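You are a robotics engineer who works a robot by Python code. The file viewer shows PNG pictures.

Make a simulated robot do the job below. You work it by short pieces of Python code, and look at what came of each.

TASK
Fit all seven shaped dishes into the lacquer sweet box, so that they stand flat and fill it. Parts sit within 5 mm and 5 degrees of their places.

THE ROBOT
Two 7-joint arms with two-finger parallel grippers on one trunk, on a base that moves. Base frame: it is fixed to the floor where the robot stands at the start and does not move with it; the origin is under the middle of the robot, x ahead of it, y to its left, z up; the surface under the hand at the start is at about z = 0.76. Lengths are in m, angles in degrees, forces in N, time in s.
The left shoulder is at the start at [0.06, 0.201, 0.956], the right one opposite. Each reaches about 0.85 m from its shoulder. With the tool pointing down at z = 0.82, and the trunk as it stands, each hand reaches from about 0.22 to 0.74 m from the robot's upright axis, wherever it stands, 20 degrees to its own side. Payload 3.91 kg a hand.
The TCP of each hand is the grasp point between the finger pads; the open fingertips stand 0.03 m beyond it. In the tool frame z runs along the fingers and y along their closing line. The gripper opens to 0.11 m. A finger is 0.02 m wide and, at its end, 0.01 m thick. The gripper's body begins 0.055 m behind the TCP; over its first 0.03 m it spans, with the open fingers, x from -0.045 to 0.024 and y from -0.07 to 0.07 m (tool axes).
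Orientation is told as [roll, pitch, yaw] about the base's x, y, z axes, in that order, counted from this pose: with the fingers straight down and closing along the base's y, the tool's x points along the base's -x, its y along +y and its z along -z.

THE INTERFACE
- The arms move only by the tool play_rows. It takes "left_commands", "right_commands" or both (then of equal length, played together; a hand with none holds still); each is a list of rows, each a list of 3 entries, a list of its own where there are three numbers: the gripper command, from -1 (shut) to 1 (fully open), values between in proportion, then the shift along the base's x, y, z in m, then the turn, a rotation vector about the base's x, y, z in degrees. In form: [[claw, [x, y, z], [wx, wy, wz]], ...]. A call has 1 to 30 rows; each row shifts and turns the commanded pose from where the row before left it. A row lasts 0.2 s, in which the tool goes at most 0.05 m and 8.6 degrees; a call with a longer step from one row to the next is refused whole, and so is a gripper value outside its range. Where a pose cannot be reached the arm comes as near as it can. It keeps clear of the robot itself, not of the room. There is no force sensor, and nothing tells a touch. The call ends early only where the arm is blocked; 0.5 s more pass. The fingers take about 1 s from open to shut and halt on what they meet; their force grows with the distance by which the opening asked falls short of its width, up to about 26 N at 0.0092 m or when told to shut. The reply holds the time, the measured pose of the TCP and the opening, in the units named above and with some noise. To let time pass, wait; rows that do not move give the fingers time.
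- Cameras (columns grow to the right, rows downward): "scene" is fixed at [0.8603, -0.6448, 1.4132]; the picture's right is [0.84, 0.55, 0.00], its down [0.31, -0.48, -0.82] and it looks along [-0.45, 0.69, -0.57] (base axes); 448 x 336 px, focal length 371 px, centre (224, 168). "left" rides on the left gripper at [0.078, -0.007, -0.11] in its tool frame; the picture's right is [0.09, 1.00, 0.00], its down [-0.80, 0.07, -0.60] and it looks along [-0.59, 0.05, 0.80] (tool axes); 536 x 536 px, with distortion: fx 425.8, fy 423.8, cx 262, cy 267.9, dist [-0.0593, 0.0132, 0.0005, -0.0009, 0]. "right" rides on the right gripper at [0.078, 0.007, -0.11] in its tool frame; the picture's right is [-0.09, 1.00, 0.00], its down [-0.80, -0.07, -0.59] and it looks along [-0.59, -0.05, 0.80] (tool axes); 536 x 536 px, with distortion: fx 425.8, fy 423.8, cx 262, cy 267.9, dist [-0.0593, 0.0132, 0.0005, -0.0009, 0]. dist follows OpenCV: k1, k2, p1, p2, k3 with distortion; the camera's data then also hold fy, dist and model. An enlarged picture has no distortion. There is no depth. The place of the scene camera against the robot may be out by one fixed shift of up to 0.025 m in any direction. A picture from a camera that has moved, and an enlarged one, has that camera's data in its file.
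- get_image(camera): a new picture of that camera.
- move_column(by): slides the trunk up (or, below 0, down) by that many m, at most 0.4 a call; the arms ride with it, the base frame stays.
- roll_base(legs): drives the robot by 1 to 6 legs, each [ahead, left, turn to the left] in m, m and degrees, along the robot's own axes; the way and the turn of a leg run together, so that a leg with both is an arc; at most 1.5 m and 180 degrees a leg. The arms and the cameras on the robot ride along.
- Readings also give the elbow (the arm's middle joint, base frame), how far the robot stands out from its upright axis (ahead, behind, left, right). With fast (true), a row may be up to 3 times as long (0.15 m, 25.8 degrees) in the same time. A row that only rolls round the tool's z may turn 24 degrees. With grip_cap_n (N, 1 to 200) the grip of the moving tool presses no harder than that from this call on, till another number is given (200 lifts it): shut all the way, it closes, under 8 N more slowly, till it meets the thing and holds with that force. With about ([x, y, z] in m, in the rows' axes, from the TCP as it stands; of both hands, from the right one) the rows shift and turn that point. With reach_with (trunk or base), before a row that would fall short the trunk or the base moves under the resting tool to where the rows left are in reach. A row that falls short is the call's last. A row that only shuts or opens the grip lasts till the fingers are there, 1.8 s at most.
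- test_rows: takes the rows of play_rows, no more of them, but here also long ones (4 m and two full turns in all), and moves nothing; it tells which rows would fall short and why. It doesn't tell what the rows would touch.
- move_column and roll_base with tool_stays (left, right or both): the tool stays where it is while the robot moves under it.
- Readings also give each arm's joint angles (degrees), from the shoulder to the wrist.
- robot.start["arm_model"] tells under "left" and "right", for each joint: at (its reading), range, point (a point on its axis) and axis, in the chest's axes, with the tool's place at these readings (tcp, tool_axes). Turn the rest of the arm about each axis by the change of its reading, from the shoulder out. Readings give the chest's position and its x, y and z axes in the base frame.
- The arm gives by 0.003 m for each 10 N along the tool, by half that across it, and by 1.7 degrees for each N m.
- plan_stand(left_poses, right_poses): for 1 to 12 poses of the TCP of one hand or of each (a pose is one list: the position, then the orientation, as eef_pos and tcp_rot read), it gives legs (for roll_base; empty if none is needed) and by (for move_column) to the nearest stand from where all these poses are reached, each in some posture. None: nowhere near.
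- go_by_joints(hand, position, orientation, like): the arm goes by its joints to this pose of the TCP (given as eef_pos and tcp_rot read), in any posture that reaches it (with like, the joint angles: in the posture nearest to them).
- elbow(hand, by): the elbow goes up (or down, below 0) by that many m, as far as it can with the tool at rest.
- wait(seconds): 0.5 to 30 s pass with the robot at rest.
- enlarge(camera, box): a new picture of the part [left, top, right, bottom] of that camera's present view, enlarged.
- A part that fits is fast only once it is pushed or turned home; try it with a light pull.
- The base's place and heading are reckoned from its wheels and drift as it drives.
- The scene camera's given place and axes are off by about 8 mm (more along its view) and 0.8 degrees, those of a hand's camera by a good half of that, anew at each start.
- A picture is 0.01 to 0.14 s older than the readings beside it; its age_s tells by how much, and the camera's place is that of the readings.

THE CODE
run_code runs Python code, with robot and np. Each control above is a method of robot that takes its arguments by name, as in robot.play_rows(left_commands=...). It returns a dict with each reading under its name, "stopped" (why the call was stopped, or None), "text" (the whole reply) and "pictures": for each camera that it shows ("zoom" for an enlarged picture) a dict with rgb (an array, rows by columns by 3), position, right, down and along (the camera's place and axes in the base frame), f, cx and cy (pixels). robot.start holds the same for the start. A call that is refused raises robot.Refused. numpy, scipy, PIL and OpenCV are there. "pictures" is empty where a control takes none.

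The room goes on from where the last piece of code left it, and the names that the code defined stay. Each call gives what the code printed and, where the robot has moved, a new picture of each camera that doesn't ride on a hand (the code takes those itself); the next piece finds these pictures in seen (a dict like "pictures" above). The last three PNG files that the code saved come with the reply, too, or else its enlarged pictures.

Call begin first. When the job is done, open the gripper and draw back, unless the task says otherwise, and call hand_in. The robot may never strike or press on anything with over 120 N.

Request:
begin()

```text
The code runs in /workdir/runs/start0.
t: 0.0
left_eef_pos: [0.4393, 0.0713, 1.0677]
left_tcp_rot: [0.1, 0.1, 0.0]
left_width: 0.1099
left_joint angles: [-33.8, 23.7, -3.7, 76.7, -15.8, 90.0, 31.8]
left_elbow: [0.1716, 0.2344, 1.2714]
right_eef_pos: [0.402, -0.2603, 1.052]
right_tcp_rot: [0.0, -0.1, 0.0]
right_width: 0.11
right_joint angles: [-1.0, 5.8, 8.0, 90.1, -20.6, 87.4, 10.4]
right_elbow: [0.0971, -0.3142, 1.2715]
trunk travel left (down, up): [-0.4, 0.19]
robot x, y, heading: [-0.0006, 0.0002, 0.0]
stands out: [0.491, 0.287, 0.31, 0.384]
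chest position: [0.0022, -0.0001, 0.956]
chest axes: [[1.0, 0.0, -0.0015], [0.0, 1.0, 0.0005], [0.0015, -0.0005, 1.0]]
at 0 s; pictures: scene
```

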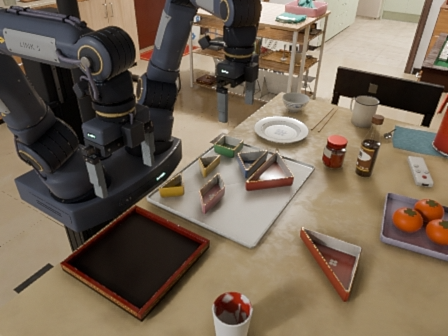

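```python
from PIL import Image
import cv2, time
print(robot.start.keys())
print(robot.start['arm_model'])
def save(p,name):
    Image.fromarray(p['rgb']).save(name)
L=robot.get_image(camera='left');R=robot.get_image(camera='right')
print({k:v for k,v in L['pictures']['left'].items() if k!='rgb'})
print({k:v for k,v in R['pictures']['right'].items() if k!='rgb'})
save(L['pictures']['left'],'l.png');save(R['pictures']['right'],'r.png')
Z=robot.enlarge(camera='scene',box=[40,110,380,336])
print({k:v for k,v in Z['pictures']['zoom'].items() if k!='rgb'},Z['pictures']['zoom']['rgb'].shape)
save(Z['pictures']['zoom'],'z.png')
print(Z['text'])
```

```text
dict_keys(['stopped', 'text', 't', 'left_eef_pos', 'left_tcp_rot', 'left_width', 'left_joint angles', 'left_elbow', 'right_eef_pos', 'right_tcp_rot', 'right_width', 'right_joint angles', 'right_elbow', 'trunk travel left (down, up)', 'robot x, y, heading', 'stands out', 'chest position', 'chest axes', 'pictures', 'arm_model'])
{'left': {'at': [-33.84, 23.72, -3.65, 76.68, -15.76, 90.04, 31.79], 'range': [[-129.0, 129.0], [-84.0, 118.0], [-147.0, 147.0], [2.0, 152.0], [-164.0, 164.0], [-115.0, 115.0], [-172.0, 172.0]], 'point': [[0.0588, 0.1466, -0.1509], [0.0585, 0.2018, 0.0002], [0.0923, 0.2124, 0.0953], [0.171, 0.237, 0.317], [0.2558, 0.1844, 0.3173], [0.4362, 0.0726, 0.3179], [0.4363, 0.0725, 0.2479]], 'axis': [[-0.0014, 0.3433, 0.9392], [0.5574, 0.7801, -0.2843], [-0.3326, -0.1039, -0.9373], [0.5078, 0.8178, -0.2709], [-0.8499, 0.5269, -0.0027], [0.5269, 0.8499, 0.0007], [-0.0021, 0.0005, 1.0]], 'slides': [False, False, False, False, False, False, False], 'tcp': [0.4366, 0.0725, 0.1129], 'tool_axes': [[-1.0, 0.0, -0.0021], [0.0, 1.0, -0.0005], [0.0021, -0.0005, -1.0]]}, 'right': {'at': [-0.95, 5.84, 7.96, 90.12, -20.64,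 87.42, 10.43], 'range': [[-129.0, 129.0], [-84.0, 118.0], [-147.0, 147.0], [2.0, 152.0], [-164.0, 164.0], [-115.0, 115.0], [-172.0, 172.0]], 'point': [[0.0588, -0.1459, -0.1508], [0.0585, -0.201, 0.0004], [0.0687, -0.2354, 0.0953], [0.0924, -0.3156, 0.3166], [0.1906, -0.2976, 0.3124], [0.399, -0.2592, 0.3034], [0.3992, -0.2593, 0.2334]], 'axis': [[0.0014, 0.3425, -0.9395], [-0.0171, 0.9394, 0.3424], [0.1003, -0.3391, 0.9354], [-0.1547, 0.9234, 0.3514], [0.9827, 0.1807, -0.0422], [-0.1809, 0.9835, -0.0009], [0.003, -0.0003, -1.0]], 'slides': [False, False, False, False, False, False, False], 'tcp': [0.3997, -0.2593, 0.0984], 'tool_axes': [[-1.0, 0.0002, -0.003], [0.0002, 1.0, -0.0003], [0.003, -0.0003, -1.0]]}}
{'position': array([0.3618, 0.066 , 1.1779]), 'right': array([-8.780e-02,  9.961e-01, -5.000e-04]), 'down': array([0.8013, 0.0709, 0.5941]), 'along': array([ 0.5919,  0.0517, -0.8044]), 'f': 425.8, 'cx': 262.0, 'cy': 267.9, 'fy': 423.8, 'dist': array([-0.0593,  0.0132,  0.0005, -0.0009,  0.    ]), 'model': 'radial', 'age_s': 0.019}
{'position': array([ 0.3256, -0.2524,  1.1616]), 'right': array([ 8.870e-02,  9.961e-01, -2.000e-04]), 'down': array([ 0.8012, -0.0712,  0.5942]), 'along': array([ 0.5919, -0.0529, -0.8043]), 'f': 425.8, 'cx': 262.0, 'cy': 267.9, 'fy': 423.8, 'dist': array([-0.0593,  0.0132,  0.0005, -0.0009,  0.    ]), 'model': 'radial', 'age_s': 0.026}
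{'position': array([ 0.8603, -0.6448,  1.4132]), 'right': array([0.8359, 0.5489, 0.    ]), 'down': array([ 0.313 , -0.4766, -0.8215]), 'along': array([-0.4509,  0.6867, -0.5702]), 'f': 489.1, 'cx': 242.4, 'cy': 114.6, 'age_s': 0.027} (336, 448, 3)
1.32 times; it has an f, cx and cy of its own
at 0 s; pictures: l.png, r.png, z.png
```

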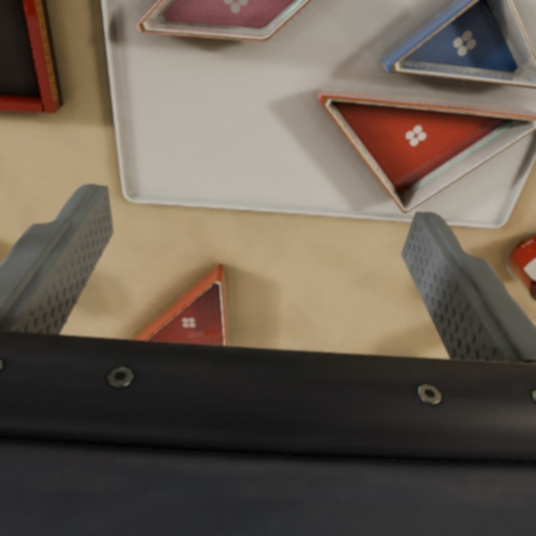

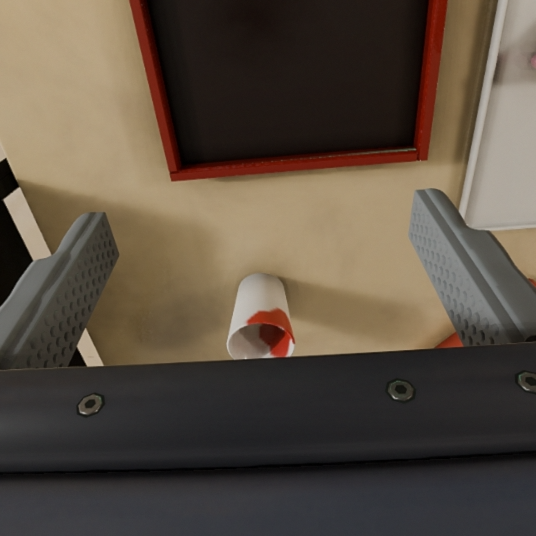

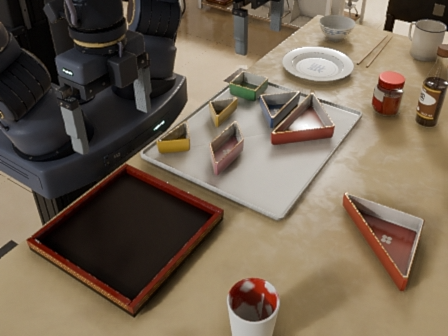

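```python
from scipy.spatial.transform import Rotation as Rot
from PIL import ImageDraw
R0=np.diag([-1.,1,-1])
state={'last':Z}
def rpy2R(r): return Rot.from_euler('xyz',r,degrees=True).as_matrix()
def proj(p,X):
    X=np.asarray(X,float); d=X-p['position']
    r=np.asarray(p['right']);dn=np.asarray(p['down']);a=np.asarray(p['along'])
    z=d@a; x=(d@r)/z; y=(d@dn)/z
    if 'dist' in p:
        k1,k2,p1,p2,k3=p['dist']; r2=x*x+y*y; k=1+k1*r2+k2*r2*r2
        x,y=x*k+2*p1*x*y+p2*(r2+2*x*x), y*k+p1*(r2+2*y*y)+2*p2*x*y
    return np.stack([p['f']*x+p['cx'],p.get('fy',p['f'])*y+p['cy']],-1)
def ray(p,uv):
    uv=np.asarray(uv,float).reshape(-1,2)
    K=np.array([[p['f'],0,p['cx']],[0,p.get('fy',p['f']),p['cy']],[0,0,1]])
    xy=cv2.undistortPoints(uv.reshape(-1,1,2),K,np.asarray(p.get('dist',np.zeros(5)),float)).reshape(-1,2)
    d=xy[:,:1]*p['right']+xy[:,1:]*p['down']+p['along']
    return d/np.linalg.norm(d,axis=1,keepdims=True)
def back(p,uv,z):
    d=ray(p,uv); t=(z-p['position'][2])/d[:,2]
    return p['position']+d*t[:,None]
def ortho(p,z,xr,yr,res=0.001,grid=0.05):
    # picture: up=+x, left=+y
    xs=np.arange(xr[1],xr[0],-res); ys=np.arange(yr[1],yr[0],-res)
    Y,X=np.meshgrid(ys,xs)
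    uv=proj(p,np.stack([X,Y,np.full_like(X,z)],-1)).astype(np.float32)
    im=cv2.remap(p['rgb'],uv[...,0],uv[...,1],cv2.INTER_CUBIC)
    if grid:
        im=im.copy()
        for x in np.arange(np.ceil(xr[0]/grid)*grid,xr[1],grid):
            r=int(round((xr[1]-x)/res)); cv2.line(im,(0,r),(8,r),(0,255,255),1); cv2.putText(im,'%.2f'%x,(9,r+4),0,0.35,(0,255,255),1)
            for y in np.arange(np.ceil(yr[0]/grid)*grid,yr[1],grid):
                c=int(round((yr[1]-y)/res)); cv2.drawMarker(im,(c,r),(0,255,255),cv2.MARKER_CROSS,5,1)
        for y in np.arange(np.ceil(yr[0]/grid)*grid,yr[1],grid):
            c=int(round((yr[1]-y)/res)); cv2.putText(im,'%.2f'%y,(c-16,12),0,0.35,(0,255,255),1)
    return im
def sv(im,n): Image.fromarray(im).save(n)
sv(ortho(Z['pictures']['zoom'],0.78,(0.15,0.85),(-0.5,0.35)),'o.png')
print(L['text'])
```

```text
taken
at 0 s; pictures: o.png
```

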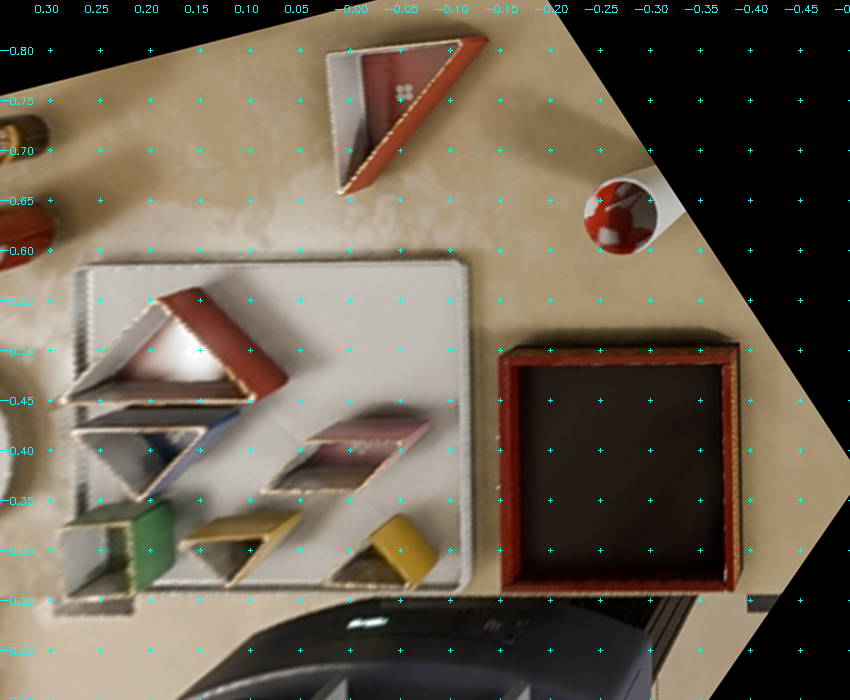

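```python
state['last']=robot.start
grip={'left':1.0,'right':1.0}
def upd(r):
    if 'left_eef_pos' in r: state['last']=r
    return r
def pose(h):
    r=state['last']; return np.array(r[h+'_eef_pos'],float), rpy2R(r[h+'_tcp_rot'])
def mkrows(p0,Ra,p1,Rb,g,step=0.04,astep=7.5):
    d=np.asarray(p1,float)-p0; w=Rot.from_matrix(Rb@Ra.T).as_rotvec(degrees=True)
    n=int(max(1,np.ceil(np.linalg.norm(d)/step),np.ceil(np.linalg.norm(w)/astep)))
    return [[float(g),(d/n).tolist(),(w/n).tolist()] for _ in range(n)]
def play(h,rows,**kw):
    for i in range(0,len(rows),30):
        r=upd(robot.play_rows(**{h+'_commands':rows[i:i+30]},**kw))
        if r['stopped']: print('STOPPED',r['stopped'],r['text']); break
    return r
def show(h):
    r=state['last']; print(h,r[h+'_eef_pos'],r[h+'_tcp_rot'],'w',r[h+'_width'],'j',r[h+'_joint angles'],'t',r['t'])
def move(h,p=None,rot=None,g=None,step=0.04,astep=7.5,test=False,quiet=False,**kw):
    p0,Ra=pose(h)
    if p is None: p=p0
    Rb=Ra if rot is None else (rpy2R(rot) if np.ndim(rot)==1 else rot)
    if g is not None: grip[h]=g
    rows=mkrows(p0,Ra,p,Rb,grip[h],step,astep)
    if test:
        r=robot.test_rows(**{h+'_commands':rows[:30]}); print(r['text']); return r
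    r=play(h,rows,**kw)
    if not quiet: show(h)
    return r
pics={}
def pic(h,name=None):
    r=robot.get_image(camera=h); p=r['pictures'][h]
    if name: pics[name]=p; save(p,name+'.png')
    return p
move('right',[0.33,-0.27,1.02],[0,25,0],test=True)
move('left',[0.33,0.10,1.02],[0,25,0],test=True)
```

```text
every row is in reach
every row is in reach
at 0 s; pictures: scene
```

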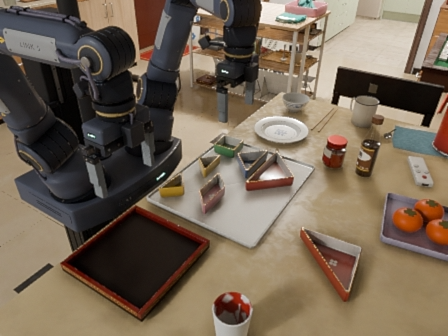

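```python
move('right',[0.41,-0.27,1.03],[0,25,0])
move('left',[0.43,0.11,1.05],[0,25,0])
p=pic('right','r1');p=pic('left','l1')
```

```text
right [0.4092, -0.2693, 1.0318] [0.0, 25.2, 0.0] w 0.11 j [0.4, 22.1, 5.6, 76.1, -18.9, 109.0, 7.9] t 1.9
left [0.4302, 0.1104, 1.0496] [-0.1, 24.9, -0.1] w 0.1099 j [-24.5, 32.5, -4.7, 67.1, -6.5, 110.5, 23.7] t 3.2
at 3 s; pictures: scene, r1.png, l1.png
```

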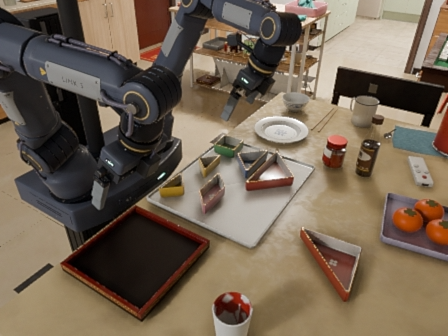

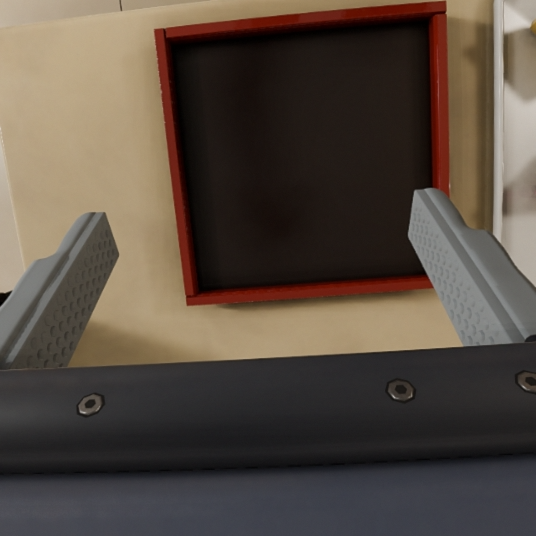

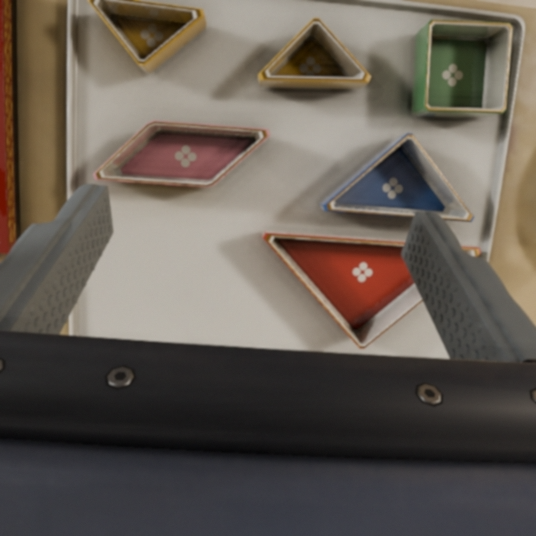

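```python
move('left',[0.36,0.15,1.02],[0,25,0]); p=pic('left','l2')
move('left',[0.36,0.02,1.02],[0,25,0]); p=pic('left','l3')
move('left',[0.47,0.15,1.0],[0,25,0]); p=pic('left','l4')
```

```text
left [0.3597, 0.1505, 1.0219] [-0.1, 25.0, -0.1] w 0.1099 j [-23.4, 19.1, -5.3, 89.6, -7.9, 101.2, 22.9] t 4.9
left [0.3598, 0.0204, 1.0183] [0.2, 25.0, 0.2] w 0.1099 j [-33.9, 30.8, -0.3, 81.5, -1.4, 99.4, 38.3] t 6.6
left [0.4699, 0.1501, 1.0009] [0.1, 25.0, 0.2] w 0.1099 j [-17.5, 37.5, -5.4, 65.1, -9.5, 106.4, 16.6] t 8.5
at 9 s; pictures: scene, l2.png, l3.png, l4.png
```

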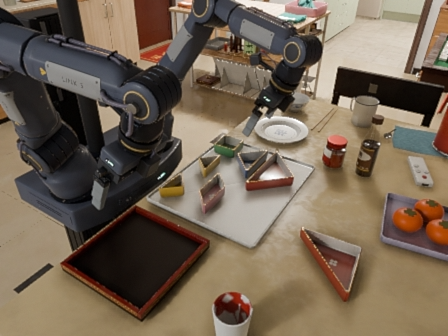

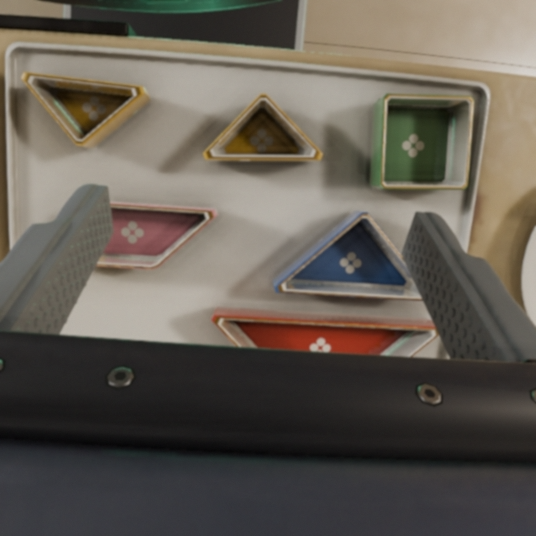

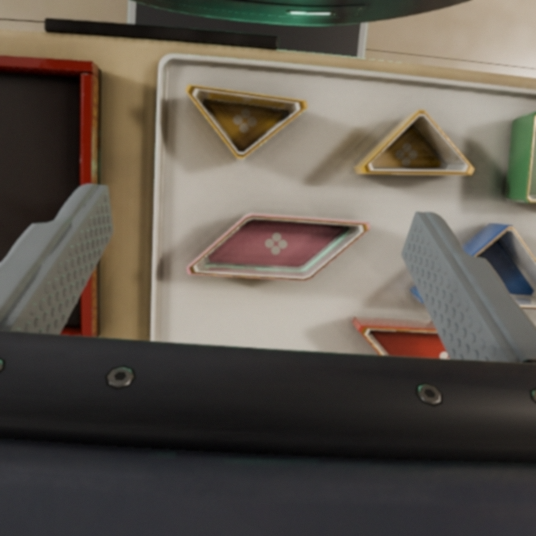

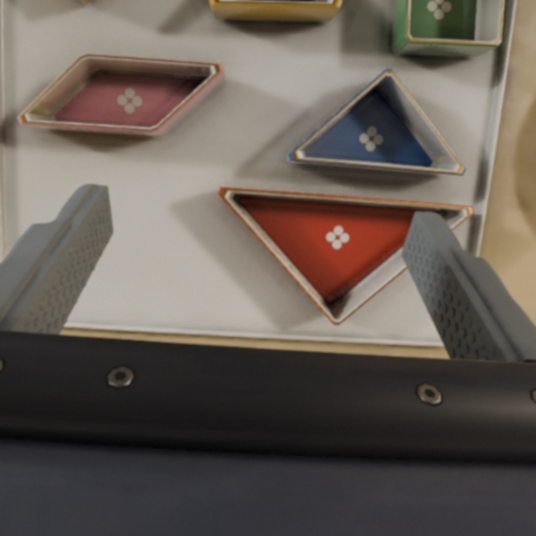

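```python
def tri(obs):
    A=np.zeros((3,3));b=np.zeros(3)
    for n,uv in obs.items():
        p=pics[n]; d=ray(p,uv)[0]; M=np.eye(3)-np.outer(d,d); A+=M; b+=M@p['position']
    X=np.linalg.solve(A,b)
    return X.round(4),[np.round(proj(pics[n],X)-uv,1).tolist() for n,uv in obs.items()]
print(tri({'l1':(186,156),'l2':(132,232),'l3':(276,243),'l4':(130,100)}))
print(tri({'l1':(393,187),'l2':(350,263),'l4':(371,138)}))
print(tri({'l1':(362,272),'l4':(338,237)}))
print(tri({'l1':(268,133),'l2':(217,212),'l3':(368,225),'l4':(222,67)}))
print(tri({'l1':(409,134),'l2':(364,212),'l4':(389,70)}))
print(tri({'l1':(317,18),'l2':(263,94),'l3':(421,110)}))
print(tri({'l1':(264,235),'l2':(214,317),'l3':(354,320),'l4':(220,188)}))
z1=robot.enlarge(camera='left',box=[200,40,500,340]); save(z1['pictures']['zoom'],'z1.png'); print(z1['pictures']['zoom']['rgb'].shape,{k:v for k,v in z1['pictures']['zoom'].items() if k!='rgb'})
z2=robot.enlarge(camera='right',box=[140,0,460,320]); save(z2['pictures']['zoom'],'z2.png')
z3=robot.enlarge(camera='scene',box=[130,125,300,252]); save(z3['pictures']['zoom'],'z3.png')
```

```text
(array([0.3885, 0.045 , 0.766 ]), [[-0.6, 0.4], [0.8, -0.6], [0.4, 0.3], [-0.7, -0.1]])
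(array([0.4018, 0.2457, 0.7716]), [[-0.2, 1.2], [0.1, -0.4], [0.0, -0.9]])
(array([0.4895, 0.2306, 0.7569]), [[0.2, -0.1], [-0.3, 0.2]])
(array([0.3631, 0.1207, 0.7907]), [[0.5, -0.1], [-1.2, -0.2], [0.1, 0.0], [0.5, 0.6]])
(array([0.353 , 0.2471, 0.7928]), [[0.3, 0.4], [0.3, -0.2], [-0.7, -0.2]])
(array([0.2644, 0.1532, 0.7926]), [[-0.9, 0.2], [0.5, -0.5], [0.4, 0.2]])
(array([0.4556, 0.1238, 0.7814]), [[-0.9, -0.5], [-0.2, -4.5], [1.7, 3.3], [-0.6, 2.0]])
(536, 536, 3) {'position': array([0.4471, 0.1437, 1.1334]), 'right': array([-0.0812,  0.9959,  0.04  ]), 'down': array([0.9771, 0.0716, 0.2002]), 'along': array([ 0.1966,  0.0552, -0.9789]), 'f': 733.6, 'cx': 109.7, 'cy': 408.7, 'age_s': 0.042}
at 9 s; pictures: z1.png, z2.png, z3.png
```

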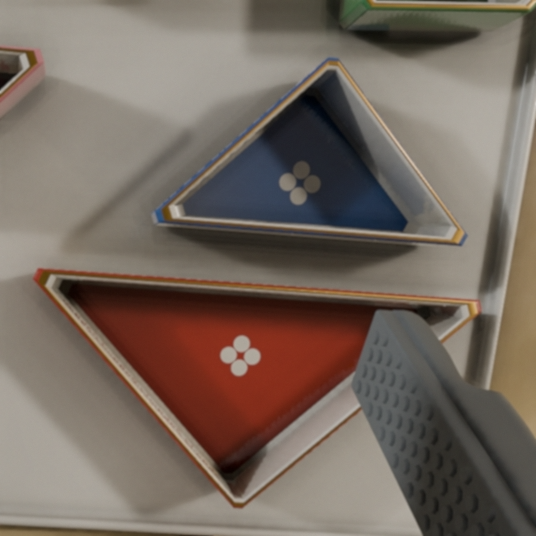

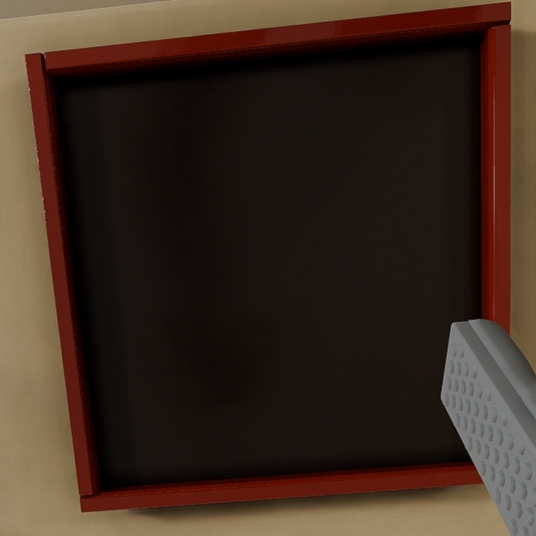

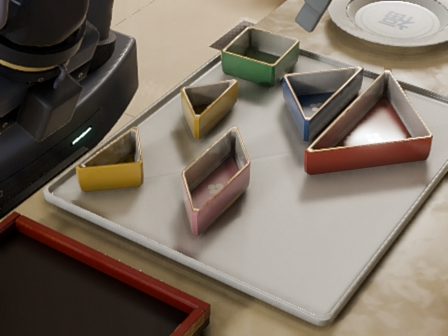

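```python
move('left',[0.35,0.42,1.08],[0,10,20])
for P in ([0.29,0.26,0.81],[0.40,0.25,0.81],[0.49,0.22,0.81],[0.29,0.02,0.81],[0.72,0.0,0.81],[0.76,-0.02,0.81],[0.3,-0.3,0.81]):
    for yaw in (-45,0,90,180):
        p0,Ra=pose('right')
        rows=mkrows(p0,Ra,P,rpy2R([0,0,yaw]),1,0.05,8.5)
        r=robot.test_rows(right_commands=rows)
        print(P,yaw,len(rows),r['text'][:260])
```

```text
left [0.3508, 0.4185, 1.0797] [-0.3, 10.0, 19.5] w 0.1099 j [1.6, 5.2, -18.2, 76.0, -17.2, 101.9, -1.8] t 10.7
[0.29, 0.26, 0.81] -45 12 every row is in reach
[0.29, 0.26, 0.81] 0 12 every row is in reach
[0.29, 0.26, 0.81] 90 12 every row is in reach
[0.29, 0.26, 0.81] 180 22 right hand would fall short: row 19, 20, 21, 22 (row 19: the arm would meet the robot's body; short by 0.007 m and 2.0 degrees; another posture of the arm reaches the last pose; with reach_with the robot looks for a place from which the rows are in reach)
[0.4, 0.25, 0.81] -45 12 every row is in reach
[0.4, 0.25, 0.81] 0 12 every row is in reach
[0.4, 0.25, 0.81] 90 12 every row is in reach
[0.4, 0.25, 0.81] 180 22 right hand would fall short: row 20, 21, 22 (row 20: the arm would meet the other arm; short by 0.01 m and 3.0 degrees; another posture of the arm reaches the last pose; with reach_with the robot looks for a place from which the rows are in reach)
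[0.49, 0.22, 0.81] -45 11 every row is in reach
[0.49, 0.22, 0.81] 0 11 every row is in reach
[0.49, 0.22, 0.81] 90 11 every row is in reach
[0.49, 0.22, 0.81] 180 22 right hand would fall short: row 20, 21, 22 (row 20: joint 7 at its end (1 is at the shoulder); short by 0.003 m and 1.0 degrees; another posture of the arm reaches the last pose; with reach_with the robot looks for a place from which the rows are in reach)
[0.29, 0.02, 0.81] -45 8 every row is in reach
[0.29, 0.02, 0.81] 0 8 every row is in reach
[0.29, 0.02, 0.81] 90 11 every row is in reach
[0.29, 0.02, 0.81] 180 22 right hand would fall short: row 22 (row 22: the arm would meet the robot's body; short by 0.017 m and 8.0 degrees; another posture of the arm reaches the last pose; with reach_with the robot looks for a place from which the rows are in reach)
[0.72, 0.0, 0.81] -45 10 right hand would fall short: row 9, 10 (row 9: joint 4 at its end (1 is at the shoulder); short by 0.021 m and 2.0 degrees; no clear posture reaches the last pose from here; it does with the base 0.1 m ahead and 0.0 to the left; it does with the tool turned by
[0.72, 0.0, 0.81] 0 10 right hand would fall short: row 9, 10 (row 9: joint 4 at its end (1 is at the shoulder); short by 0.023 m and 1.0 degrees; no clear posture reaches the last pose from here; it does with the base 0.1 m ahead and 0.0 to the left; it does with the tool turned by
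[0.72, 0.0, 0.81] 90 11 right hand would fall short: row 10, 11 (row 10: joint 4 at its end (1 is at the shoulder); short by 0.031 m and 6.0 degrees; no clear posture reaches the last pose from here; it does with the base 0.1 m ahead and 0.0 to the left; it does with the tool turned 
[0.72, 0.0, 0.81] 180 22 right hand would fall short: row 20, 21, 22 (row 20: joint 7 at its end (1 is at the shoulder); short by 0.014 m and 5.0 degrees; no clear posture reaches the last pose from here; it does with the base 0.1 m ahead and 0.0 to the left; it does with the tool tur
[0.76, -0.02, 0.81] -45 10 right hand would fall short: row 8, 9, 10 (row 8: joint 4 at its end (1 is at the shoulder); short by 0.025 m and 2.0 degrees; no clear posture reaches the last pose from here; it does with the base 0.2 m ahead and 0.0 to the left; with reach_with the robot lo
[0.76, -0.02, 0.81] 0 10 right hand would fall short: row 8, 9, 10 (row 8: joint 4 at its end (1 is at the shoulder); short by 0.03 m and 1.0 degrees; no clear posture reaches the last pose from here; it does with the base 0.2 m ahead and 0.0 to the left; with reach_with the robot loo
[0.76, -0.02, 0.81] 90 11 right hand would fall short: row 9, 10, 11 (row 9: joint 4 at its end (1 is at the shoulder); short by 0.039 m and 7.0 degrees; no clear posture reaches the last pose from here; it does with the base 0.2 m ahead and 0.0 to the left; with reach_with the robot l
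[0.76, -0.02, 0.81] 180 22 right hand would fall short: row 18, 19, 20, 21, 22 (row 18: joint 4 at its end (1 is at the shoulder); short by 0.012 m and 4.0 degrees; no clear posture reaches the last pose from here; it does with the base 0.2 m ahead and 0.0 to the left; with reach_with t
[0.3, -0.3, 0.81] -45 7 every row is in reach
[0.3, -0.3, 0.81] 0 5 every row is in reach
[0.3, -0.3, 0.81] 90 11 every row is in reach
[0.3, -0.3, 0.81] 180 22 every row is in reach
at 11 s; pictures: scene
```

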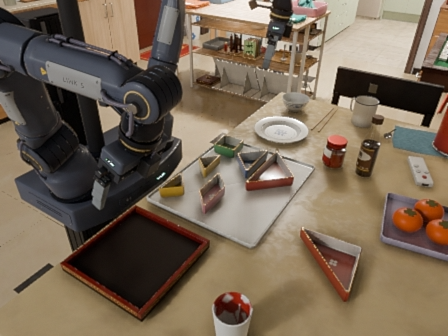

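```python
move('right',[0.40,0.12,1.0],[0,25,0])
p=pic('right','r2')
def zoom_at(h,X,half,name=None,p=None):
    p=p or pic(h)
    u,v=proj(p,X)
    u=min(max(u,half),536-half);v=min(max(v,half),536-half)
    q=robot.enlarge(camera=h,box=[int(u-half),int(v-half),int(u-half)+2*half,int(v-half)+2*half])['pictures']['zoom']
    if name: pics[name]=q; save(q,name+'.png')
    return q
q=zoom_at('right',[0.385,0.045,0.79],110,'z1',p)
q=zoom_at('right',[0.295,0.153,0.79],70,'z2',p)
```

```text
right [0.4005, 0.12, 0.9984] [-0.1, 25.0, 0.0] w 0.11 j [-36.1, 54.1, 13.0, 54.1, -5.4, 103.8, 51.4] t 13.8
at 14 s; pictures: scene, r2.png, z1.png, z2.png
```

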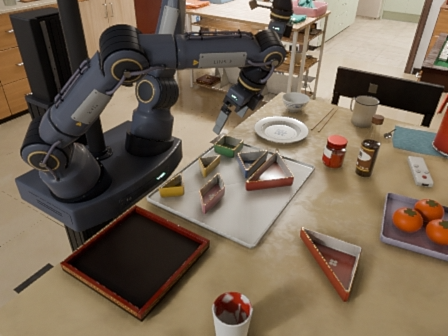

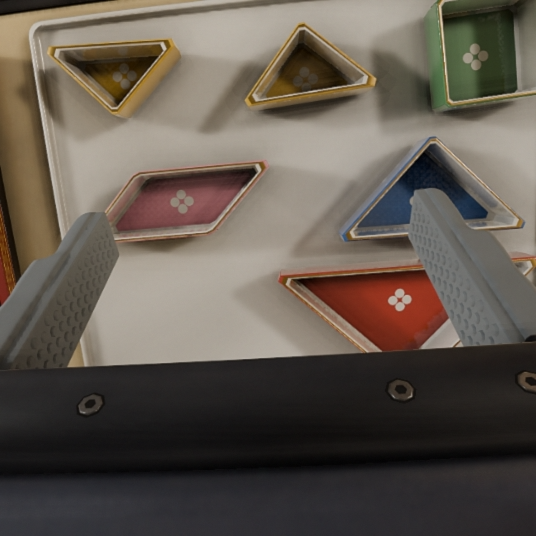

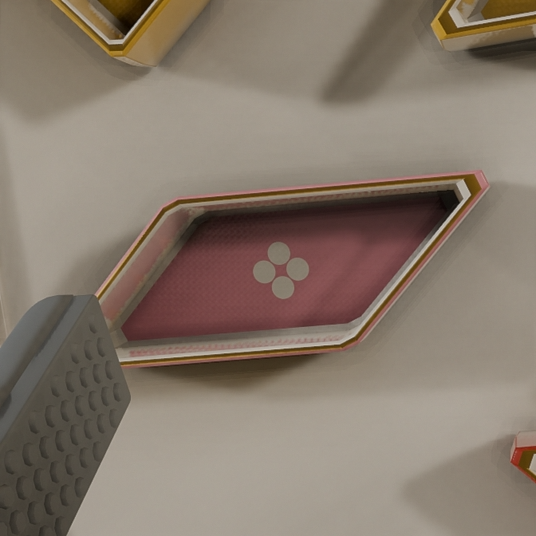

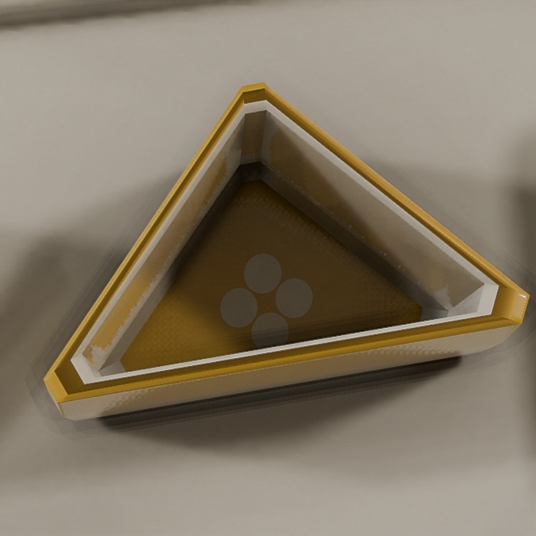

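```python
fl={'pink':[0.3885,0.045,0.766],'blue':[0.402,0.2457,0.766],'red':[0.488,0.228,0.766],'green':[0.293,0.284,0.766]}
fl['green']=back(pics['r2'],(475,57),0.766)[0].tolist(); fl['red']=back(pics['r2'],(400,300),0.766)[0].tolist(); fl['pink']=back(pics['r2'],(182,201),0.766)[0].tolist()
print(fl)
CAMT={'right':np.array([0.078,0.007,-0.11]),'left':np.array([0.078,-0.007,-0.11])}
def look_pose(target,rot,dist,uv=(262,170),h='right'):
    # TCP position such that target appears at pixel uv at given distance
    Rt=rpy2R(rot)@R0
    s=-1 if h=='right' else 1
    right=np.array([0.0887*s,0.9961,0]); down=np.array([-0.8012,0.0712*s,-0.5942]); along=np.array([-0.5919,0.0529*s,0.8043])
    d=right*(uv[0]-262)/425.8+down*(uv[1]-267.9)/423.8+along; d/=np.linalg.norm(d)
    return np.asarray(target)-Rt@(d*dist+CAMT[h])
def visible(uv):
    u,v=uv
    if not(25<u<511 and 25<v<325): return False
    if v>190 and u<140: return False
    if v>165 and u>385: return False
    return True
cal=[]
def calview(h='right'):
    p=pic(h); out={}
    for k,X in fl.items():
        uv=proj(p,X)
        if visible(uv): out[k]=zoom_at(h,X,45,None,p)
    cal.append((p,out,dict(state['last']))); print(len(cal),list(out))
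calview()
for tgt,rot,d in [([0.40,0.15,0.766],[0,25,45],0.36),([0.42,0.2,0.766],[0,25,90],0.36),([0.42,0.2,0.766],[0,10,110],0.33),([0.39,0.045,0.766],[0,15,90],0.28),([0.40,0.15,0.766],[15,15,20],0.38),([0.42,0.2,0.766],[0,5,0],0.36)]:
    P=look_pose(tgt,rot,d); print(P.round(3))
    move('right',P,rot); robot.wait(seconds=0.5); calview()
```

```text
{'pink': [0.3847494400383979, 0.042653933426487114, 0.766], 'blue': [0.402, 0.2457, 0.766], 'red': [0.4860136255738381, 0.22623192317629898, 0.766], 'green': [0.2874659341528909, 0.29082736116413876, 0.766]}
1 ['pink', 'green']
[0.42  0.178 0.993]
right [0.4109, 0.1488, 0.9959] [0.1, 24.9, 22.6] w 0.11 j [-47.0, 64.6, -5.0, 37.1, 0.7, 115.3, 25.1] t 15.2
2 ['pink', 'blue', 'red', 'green']
[0.414 0.234 0.993]
right [0.4107, 0.149, 0.9969] [0.8, 24.5, 24.2] w 0.11 j [-48.1, 64.7, -8.1, 36.9, 2.8, 115.2, 22.6] t 16.3
3 ['pink', 'blue', 'red', 'green']
[0.422 0.181 0.965]
right [0.4211, 0.1832, 0.9641] [-0.1, 9.5, 110.0] w 0.11 j [-51.7, 58.8, 3.1, 53.8, -22.1, 89.8, -52.3] t 19.6
4 ['blue', 'red', 'green']
[0.387 0.051 0.916]
right [0.3886, 0.0498, 0.9161] [-0.2, 15.1, 90.1] w 0.11 j [-49.5, 43.3, -5.2, 86.9, -21.2, 76.8, -35.3] t 21.3
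5 ['pink']
[0.41  0.094 1.009]
right [0.408, 0.0948, 1.0095] [14.7, 15.4, 19.9] w 0.11 j [-45.2, 44.6, -12.2, 64.9, 11.0, 93.0, 18.7] t 24.4
6 ['pink', 'blue', 'red', 'green']
[0.375 0.206 0.991]
right [0.3767, 0.2068, 0.991] [0.4, 4.9, 0.0] w 0.11 j [-62.9, 56.2, -19.3, 55.0, 7.1, 88.9, 48.8] t 26.2
7 ['pink', 'blue', 'red']
at 27 s; pictures: scene, 095_zoom.png, 096_zoom.png, 097_zoom.png
```

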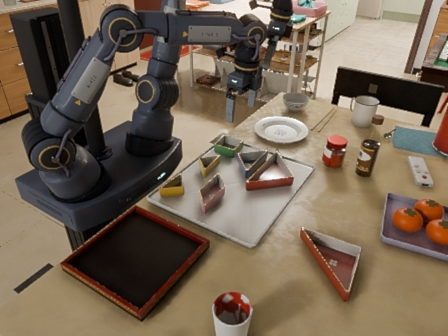

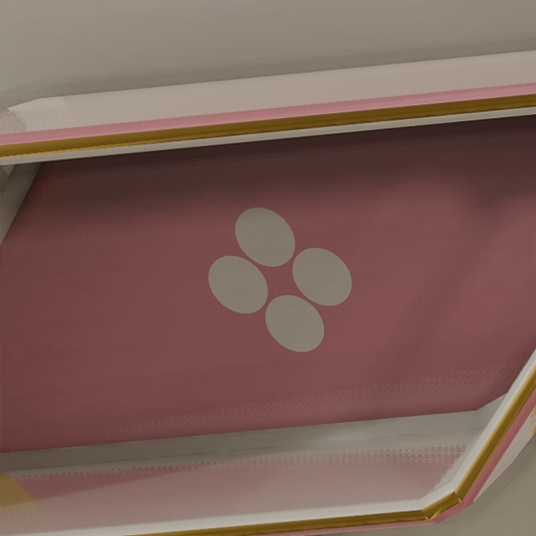

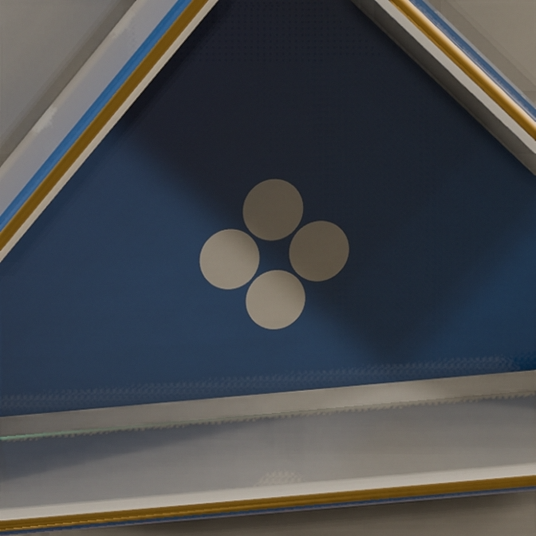

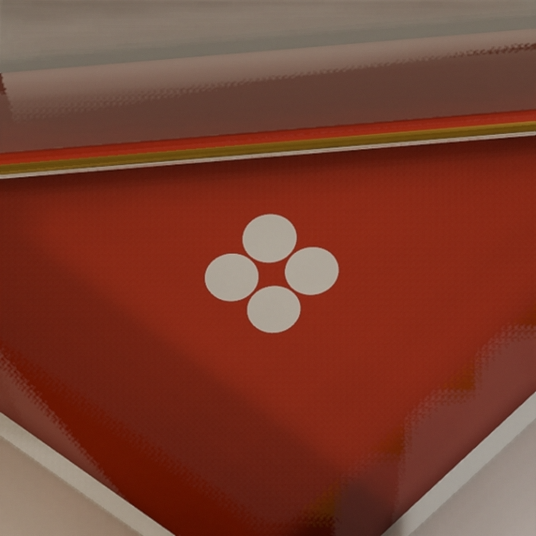

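```python
def move(h,p=None,rot=None,g=None,step=0.04,astep=7.5,test=False,quiet=False,**kw):
    p0,Ra=pose(h)
    if p is None: p=p0
    p=np.asarray(p,float)
    Rb=Ra if rot is None else (rpy2R(rot) if np.ndim(rot)==1 else rot)
    rows=mkrows(p0,Ra,p,Rb,grip[h] if g is None else g,step,astep)
    if test:
        r=robot.test_rows(**{h+'_commands':rows[:30]}); print(r['text']); return r
    if g is not None: grip[h]=g
    r=play(h,rows,**kw)
    p1,R1=pose(h)
    e=np.linalg.norm(p1-p); ea=np.degrees(Rot.from_matrix(R1@Rb.T).magnitude())
    r['ok']=bool(e<0.005 and ea<2)
    if not r['ok']: print('OFF %.4f %.1f'%(e,ea),r['text'][:300].split('t: ')[0])
    if not quiet: show(h)
    return r
for tgt,rot,d in [([0.42,0.15,0.766],[0,15,-30],0.34),([0.39,0.045,0.766],[0,20,-50],0.26),([0.39,0.045,0.766],[0,0,0],0.24),([0.39,0.045,0.766],[0,30,0],0.24),([0.39,0.045,0.766],[0,0,60],0.26),([0.39,0.045,0.766],[0,0,125],0.28),([0.44,0.2,0.766],[0,0,70],0.30)]:
    P=look_pose(tgt,rot,d); print(P.round(3))
    move('right',P,rot); robot.wait(seconds=0.5); calview()
def flower_uv(q,X):
    # ortho patch, template match on gradient magnitude
    res=0.0001; n=200
    xs=X[0]+(np.arange(-n,n+1))*res; ys=X[1]+np.arange(-n,n+1)*res
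    XX,YY=np.meshgrid(xs,ys,indexing='ij')
    uv=proj(q,np.stack([XX,YY,np.full_like(XX,X[2])],-1)).astype(np.float32)
    im=cv2.remap(q['rgb'],uv[...,0],uv[...,1],cv2.INTER_LINEAR).astype(np.float32)
    return im,xs,ys
ims=[]
for p,out,st in cal:
    for k,q in out.items():
        im,_,_=flower_uv(q,fl[k]); ims.append(cv2.resize(im.astype(np.uint8),(134,134)))
while len(ims)%8: ims.append(ims[0]*0)
sv(np.vstack([np.hstack(ims[i:i+8]) for i in range(0,len(ims),8)]),'m.png')
```

```text
[0.42  0.156 0.976]
right [0.4193, 0.1551, 0.9756] [-0.2, 15.2, -30.2] w 0.11 j [-54.3, 53.9, -22.8, 59.3, 16.7, 87.8, 66.6] t 28.3
8 ['blue']
[0.405 0.031 0.895]
right [0.4005, 0.0295, 0.894] [0.3, 19.7, -49.9] w 0.11 j [-49.2, 40.4, -29.3, 94.2, 21.5, 64.6, 64.1] t 30.0
9 ['pink']
[0.373 0.047 0.876]
right [0.3758, 0.0472, 0.8767] [-0.5, 0.0, 0.4] w 0.11 j [-58.3, 40.6, -23.4, 99.4, -1.0, 55.3, 38.6] t 32.4
10 ['pink']
[0.43  0.047 0.87 ]
right [0.4303, 0.046, 0.8706] [0.0, 30.1, -0.5] w 0.11 j [-37.7, 58.3, -16.0, 67.8, 10.4, 91.0, 27.4] t 34.4
11 ['pink']
[0.376 0.024 0.895]
right [0.3749, 0.0247, 0.8971] [0.2, -0.3, 60.3] w 0.11 j [-45.8, 33.9, -8.2, 101.4, -12.7, 58.0, -13.8] t 37.1
12 ['pink']
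[0.407 0.016 0.913]
right [0.4069, 0.0176, 0.9108] [0.0, 0.0, 124.9] w 0.11 j [-33.3, 34.9, 5.2, 95.2, -20.8, 64.2, -75.5] t 39.7
13 ['pink']
[0.423 0.163 0.931]
right [0.4239, 0.1634, 0.9333] [-0.5, 0.1, 69.7] w 0.11 j [-50.6, 53.4, -4.3, 66.5, -10.7, 75.3, -18.1] t 42.3
14 ['blue', 'red']
at 43 s; pictures: scene, m.png
```

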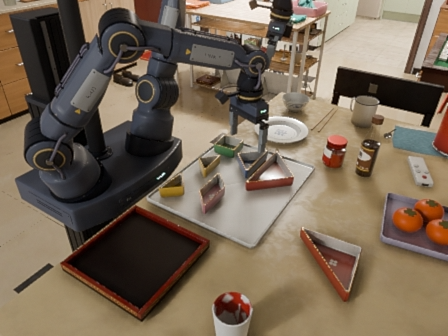

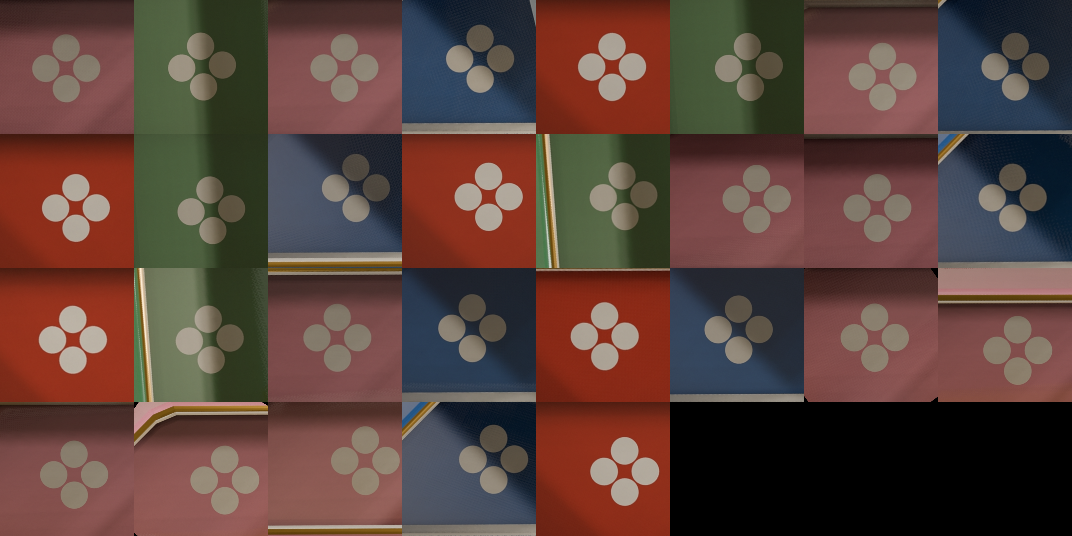

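```python
from scipy.optimize import least_squares
def find_flower(q,X):
    res=0.0001; n=260
    xs=X[0]+(np.arange(-n,n+1))*res; ys=X[1]+np.arange(-n,n+1)*res
    XX,YY=np.meshgrid(xs,ys,indexing='ij')
    uv=proj(q,np.stack([XX,YY,np.full_like(XX,X[2])],-1)).astype(np.float32)
    im=cv2.remap(q['rgb'],uv[...,0],uv[...,1],cv2.INTER_LINEAR,borderMode=cv2.BORDER_REPLICATE).astype(np.float32)+8
    ch=im/im.sum(-1,keepdims=True)
    sat=np.linalg.norm(ch-np.array([.37,.345,.285]),axis=-1).astype(np.float32)
    best=(-9,)
    for a in range(-10,11,5):
        T=np.ones((241,241),np.float32)
        for k in range(4):
            t=np.radians(a+90*k); cv2.circle(T,(int(round((120+61*np.cos(t))*16)),int(round((120+61*np.sin(t))*16))),41*16,0,-1,cv2.LINE_AA,4)
        m=cv2.matchTemplate(sat,T,cv2.TM_CCOEFF_NORMED)
        _,mx,_,loc=cv2.minMaxLoc(m)
        if mx>best[0]: best=(mx,loc,a)
    c,r=best[1]; P=np.array([xs[r+120],ys[c+120],X[2]])
    return proj(q,P),best[0],P
obs=[]
for i,(p,out,st) in enumerate(cal):
    for k,q in out.items():
        uv,s,P=find_flower(q,fl[k]); obs.append((i,k,q,uv,s)); 
print([round(o[4],2) for o in obs])
def corr(p,c):
    # c: 3 rot (cam axes, rad) + 3 shift (cam axes)
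    M=np.stack([p['right'],p['down'],p['along']],1)
    U,_,Vt=np.linalg.svd(M); M=U@Vt
    M2=M@Rot.from_rotvec(c[:3]).as_matrix()
    q=dict(p); q['position']=p['position']+M@c[3:6]; q['right'],q['down'],q['along']=M2.T
    return q
keys=list(fl)
def resid(x):
    r=[]
    for i,k,q,uv,s in obs:
        X=x[6+3*keys.index(k):9+3*keys.index(k)]
        qq=corr(q,x[:6]); d=ray(qq,uv)[0]; e=np.cross(X-qq['position'],d); r+=list(e*1000)
    r+=list(x[:3]/0.007*0.3)+list(x[3:6]/0.005*0.3)
    return np.array(r)
x0=np.r_[np.zeros(6),np.concatenate([fl[k] for k in keys])]
S=least_squares(resid,x0,loss='soft_l1',f_scale=0.7,x_scale=0.001)
print(np.degrees(S.x[:3]),S.x[3:6],S.x[6:].reshape(-1,3))
print(np.linalg.norm(resid(S.x)[:-6].reshape(-1,3),axis=1).round(2))
print(np.sqrt(np.diag(np.linalg.inv(S.jac.T@S.jac)))*0.4)
for k,q in cal[5][1].items(): print(q['position'],q['along'])
print(cal[5][0]['position'],cal[5][0]['along'])
```

```text
[0.98, 0.96, 0.99, 0.96, 0.99, 0.97, 0.99, 0.96, 0.99, 0.97, 0.96, 0.99, 0.95, 0.98, 0.98, 0.87, 0.98, 0.73, 0.98, 0.95, 0.99, 0.94, 0.98, 0.98, 0.98, 0.98, 0.98, 0.85, 0.98]
[-0.1678898   0.4157951  -0.37615872] [-8.14919852e-04 -3.72578420e-03 -6.55886902e-05] [[0.38412774 0.04651237 0.76921897]
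 [0.39723338 0.24813366 0.76816761]
 [0.48344359 0.22936764 0.76737278]
 [0.28402247 0.2942524  0.76390494]]
[1.81 1.72 1.37 1.76 1.48 1.38 1.77 0.92 0.7  1.48 0.57 0.41 0.38 1.69
 1.08 0.31 0.34 0.76 0.6  0.92 0.99 0.79 0.32 1.1  0.9  0.85 0.76 0.76
 0.51]
[0.0023104  0.00217809 0.0026375  0.00078076 0.00092491 0.0010391
 0.0002541  0.00027218 0.00091268 0.00031394 0.00048897 0.00128582
 0.00048936 0.00052535 0.00127609 0.00105722 0.00112105 0.00226628]
[0.3728 0.0583 1.1343] [ 0.2857  0.2689 -0.9198]
[0.3728 0.0583 1.1343] [ 0.2857  0.2689 -0.9198]
[0.3728 0.0583 1.1343] [ 0.2857  0.2689 -0.9198]
[0.3728 0.0583 1.1343] [ 0.2857  0.2689 -0.9198]
[0.3728 0.0583 1.1343] [ 0.2857  0.2689 -0.9198]
at 43 s; pictures: none, as the robot has not moved
```

```python
for i in range(6):
    r=upd(robot.wait(seconds=0.5)); p=pic('right')
    print(r['right_eef_pos'],r['right_tcp_rot'],r['chest position'],r['robot x, y, heading'],p['position'],p['along'],p['right'])
print(r['text'])
```

```text
[0.4238, 0.1634, 0.9331] [-0.3, 0.2, 70.0] [0.001, 0.0009, 0.955] [-0.0006, 0.0002, 0.0] [0.3901 0.0936 1.0438] [ 0.2567  0.5367 -0.8038] [-0.9056  0.4241 -0.0059]
[0.4238, 0.1635, 0.9331] [-0.3, 0.2, 70.0] [0.001, 0.0009, 0.955] [-0.0006, 0.0002, 0.0] [0.3901 0.0936 1.0438] [ 0.2567  0.5366 -0.8039] [-0.9056  0.4241 -0.0059]
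[0.4237, 0.1635, 0.9331] [-0.3, 0.2, 70.0] [0.001, 0.0009, 0.955] [-0.0006, 0.0002, 0.0] [0.3901 0.0936 1.0438] [ 0.2567  0.5366 -0.8039] [-0.9056  0.4241 -0.0059]
[0.4237, 0.1635, 0.9331] [-0.3, 0.2, 70.0] [0.001, 0.0009, 0.955] [-0.0006, 0.0002, 0.0] [0.3901 0.0936 1.0438] [ 0.2567  0.5366 -0.8039] [-0.9056  0.4241 -0.0059]
[0.4237, 0.1635, 0.9331] [-0.3, 0.2, 70.0] [0.001, 0.0009, 0.955] [-0.0006, 0.0002, 0.0] [0.3901 0.0936 1.0438] [ 0.2567  0.5366 -0.8039] [-0.9056  0.4241 -0.0059]
[0.4237, 0.1635, 0.9331] [-0.3, 0.2, 70.0] [0.001, 0.0009, 0.955] [-0.0006, 0.0002, 0.0] [0.3901 0.0936 1.0438] [ 0.2567  0.5366 -0.8039] [-0.9056  0.4241 -0.006 ]
t: 45.8
left_eef_pos: [0.3502, 0.4186, 1.0793]
left_tcp_rot: [-0.3, 10.1, 19.5]
left_width: 0.1099
left_joint angles: [1.5, 5.3, -18.1, 75.9, -17.3, 102.0, -1.6]
left_elbow: [0.0903, 0.3192, 1.273]
right_eef_pos: [0.4237, 0.1635, 0.9331]
right_tcp_rot: [-0.3, 0.2, 70.0]
right_width: 0.11
right_joint angles: [-50.5, 53.4, -4.2, 66.5, -10.7, 75.2, -18.3]
right_elbow: [0.231, -0.0721, 1.2185]
trunk travel left (down, up): [-0.4, 0.19]
robot x, y, heading: [-0.0006, 0.0002, 0.0]
stands out: [0.493, 0.287, 0.493, 0.297]
chest position: [0.001, 0.0009, 0.955]
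chest axes: [[1.0, 0.0, -0.0016], [0.0, 1.0, -0.0014], [0.0016, 0.0014, 1.0]]
at 46 s; pictures: scene
```

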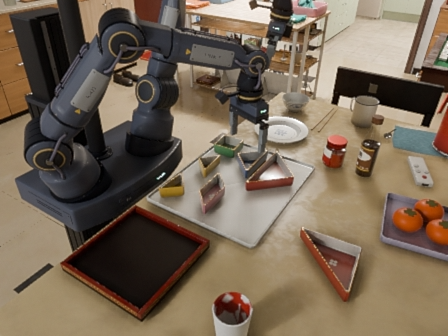

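```python
def resid2(x,usef=True):
    r=[]
    for i,k,q,uv,s in obs:
        X=x[7+3*keys.index(k):10+3*keys.index(k)]
        qq=corr(q,x[:6]); qq['f']=q['f']*(1+x[6]); d=ray(qq,uv)[0]; e=np.cross(X-qq['position'],d); r+=list(e*1000)
    r+=list(x[:3]/0.007*0.3)+list(x[3:6]/0.005*0.3)
    return np.array(r)
x0=np.r_[np.zeros(7),np.concatenate([fl[k] for k in keys])]
S2=least_squares(resid2,x0,x_scale=0.001)
print(np.degrees(S2.x[:3]),S2.x[3:7],S2.x[7:].reshape(-1,3))
print(np.linalg.norm(resid2(S2.x)[:-6].reshape(-1,3),axis=1).round(2))
for i,k,q,uv,s in obs:
    X=S.x[6+3*keys.index(k):9+3*keys.index(k)]
    print(i,k,((back(corr(q,S.x[:6]),uv,X[2])[0]-X)*1000)[:2].round(1),cal[i][2]['right_tcp_rot'],cal[i][2]['right_joint angles'])
```

```text
[-0.0167209   0.49380879 -0.31522062] [-0.0013249  -0.00259178 -0.00592842  0.01562978] [[0.38406312 0.04636956 0.76934609]
 [0.39718364 0.24843878 0.76820698]
 [0.48341953 0.22937269 0.76756514]
 [0.28377006 0.2949075  0.76359985]]
[1.58 1.48 1.4  1.53 1.33 1.44 1.87 1.11 0.84 1.52 0.59 0.52 0.55 1.51
 1.06 0.5  0.42 0.88 0.66 0.95 0.88 0.75 0.39 1.09 0.86 0.89 0.9  0.83
 0.58]
0 pink [-1.  -1.5] [-0.1, 25.0, 0.0] [-36.1, 54.1, 13.0, 54.1, -5.4, 103.8, 51.4]
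0 green [-1.  -1.4] [-0.1, 25.0, 0.0] [-36.1, 54.1, 13.0, 54.1, -5.4, 103.8, 51.4]
1 pink [-1.3  0.6] [0.1, 24.9, 22.6] [-47.0, 64.6, -5.0, 37.1, 0.7, 115.3, 25.1]
1 blue [-1.6  0.7] [0.1, 24.9, 22.6] [-47.0, 64.6, -5.0, 37.1, 0.7, 115.3, 25.1]
1 red [-1.5  0.4] [0.1, 24.9, 22.6] [-47.0, 64.6, -5.0, 37.1, 0.7, 115.3, 25.1]
1 green [-1.3  0.7] [0.1, 24.9, 22.6] [-47.0, 64.6, -5.0, 37.1, 0.7, 115.3, 25.1]
2 pink [1.4 1.2] [0.8, 24.5, 24.2] [-48.1, 64.7, -8.1, 36.9, 2.8, 115.2, 22.6]
2 blue [0.8 0.5] [0.8, 24.5, 24.2] [-48.1, 64.7, -8.1, 36.9, 2.8, 115.2, 22.6]
2 red [0.7 0.3] [0.8, 24.5, 24.2] [-48.1, 64.7, -8.1, 36.9, 2.8, 115.2, 22.6]
2 green [1.5 0.2] [0.8, 24.5, 24.2] [-48.1, 64.7, -8.1, 36.9, 2.8, 115.2, 22.6]
3 blue [ 0.5 -0.3] [-0.1, 9.5, 110.0] [-51.7, 58.8, 3.1, 53.8, -22.1, 89.8, -52.3]
3 red [ 0.3 -0.3] [-0.1, 9.5, 110.0] [-51.7, 58.8, 3.1, 53.8, -22.1, 89.8, -52.3]
3 green [ 0.2 -0.4] [-0.1, 9.5, 110.0] [-51.7, 58.8, 3.1, 53.8, -22.1, 89.8, -52.3]
4 pink [-1.  -1.4] [-0.2, 15.1, 90.1] [-49.5, 43.3, -5.2, 86.9, -21.2, 76.8, -35.3]
5 pink [ 0.6 -0.9] [14.7, 15.4, 19.9] [-45.2, 44.6, -12.2, 64.9, 11.0, 93.0, 18.7]
5 blue [ 0.1 -0.3] [14.7, 15.4, 19.9] [-45.2, 44.6, -12.2, 64.9, 11.0, 93.0, 18.7]
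5 red [ 0.2 -0.3] [14.7, 15.4, 19.9] [-45.2, 44.6, -12.2, 64.9, 11.0, 93.0, 18.7]
5 green [0.6 0.5] [14.7, 15.4, 19.9] [-45.2, 44.6, -12.2, 64.9, 11.0, 93.0, 18.7]
6 pink [-0.4  0.5] [0.4, 4.9, 0.0] [-62.9, 56.2, -19.3, 55.0, 7.1, 88.9, 48.8]
6 blue [-0.7 -0.6] [0.4, 4.9, 0.0] [-62.9, 56.2, -19.3, 55.0, 7.1, 88.9, 48.8]
6 red [-0.7 -0.8] [0.4, 4.9, 0.0] [-62.9, 56.2, -19.3, 55.0, 7.1, 88.9, 48.8]
7 blue [ 0.7 -0.4] [-0.2, 15.2, -30.2] [-54.3, 53.9, -22.8, 59.3, 16.7, 87.8, 66.6]
8 pink [0.2 0.2] [0.3, 19.7, -49.9] [-49.2, 40.4, -29.3, 94.2, 21.5, 64.6, 64.1]
9 pink [0.8 0.8] [-0.5, 0.0, 0.4] [-58.3, 40.6, -23.4, 99.4, -1.0, 55.3, 38.6]
10 pink [-0.2 -0.9] [0.0, 30.1, -0.5] [-37.7, 58.3, -16.0, 67.8, 10.4, 91.0, 27.4]
11 pink [ 0.8 -0.2] [0.2, -0.3, 60.3] [-45.8, 33.9, -8.2, 101.4, -12.7, 58.0, -13.8]
12 pink [-0.2  0.8] [0.0, 0.0, 124.9] [-33.3, 34.9, 5.2, 95.2, -20.8, 64.2, -75.5]
13 blue [-0.4  0.7] [-0.5, 0.1, 69.7] [-50.6, 53.4, -4.3, 66.5, -10.7, 75.3, -18.1]
13 red [0.2 0.6] [-0.5, 0.1, 69.7] [-50.6, 53.4, -4.3, 66.5, -10.7, 75.3, -18.1]
at 46 s; pictures: none, as the robot has not moved
```

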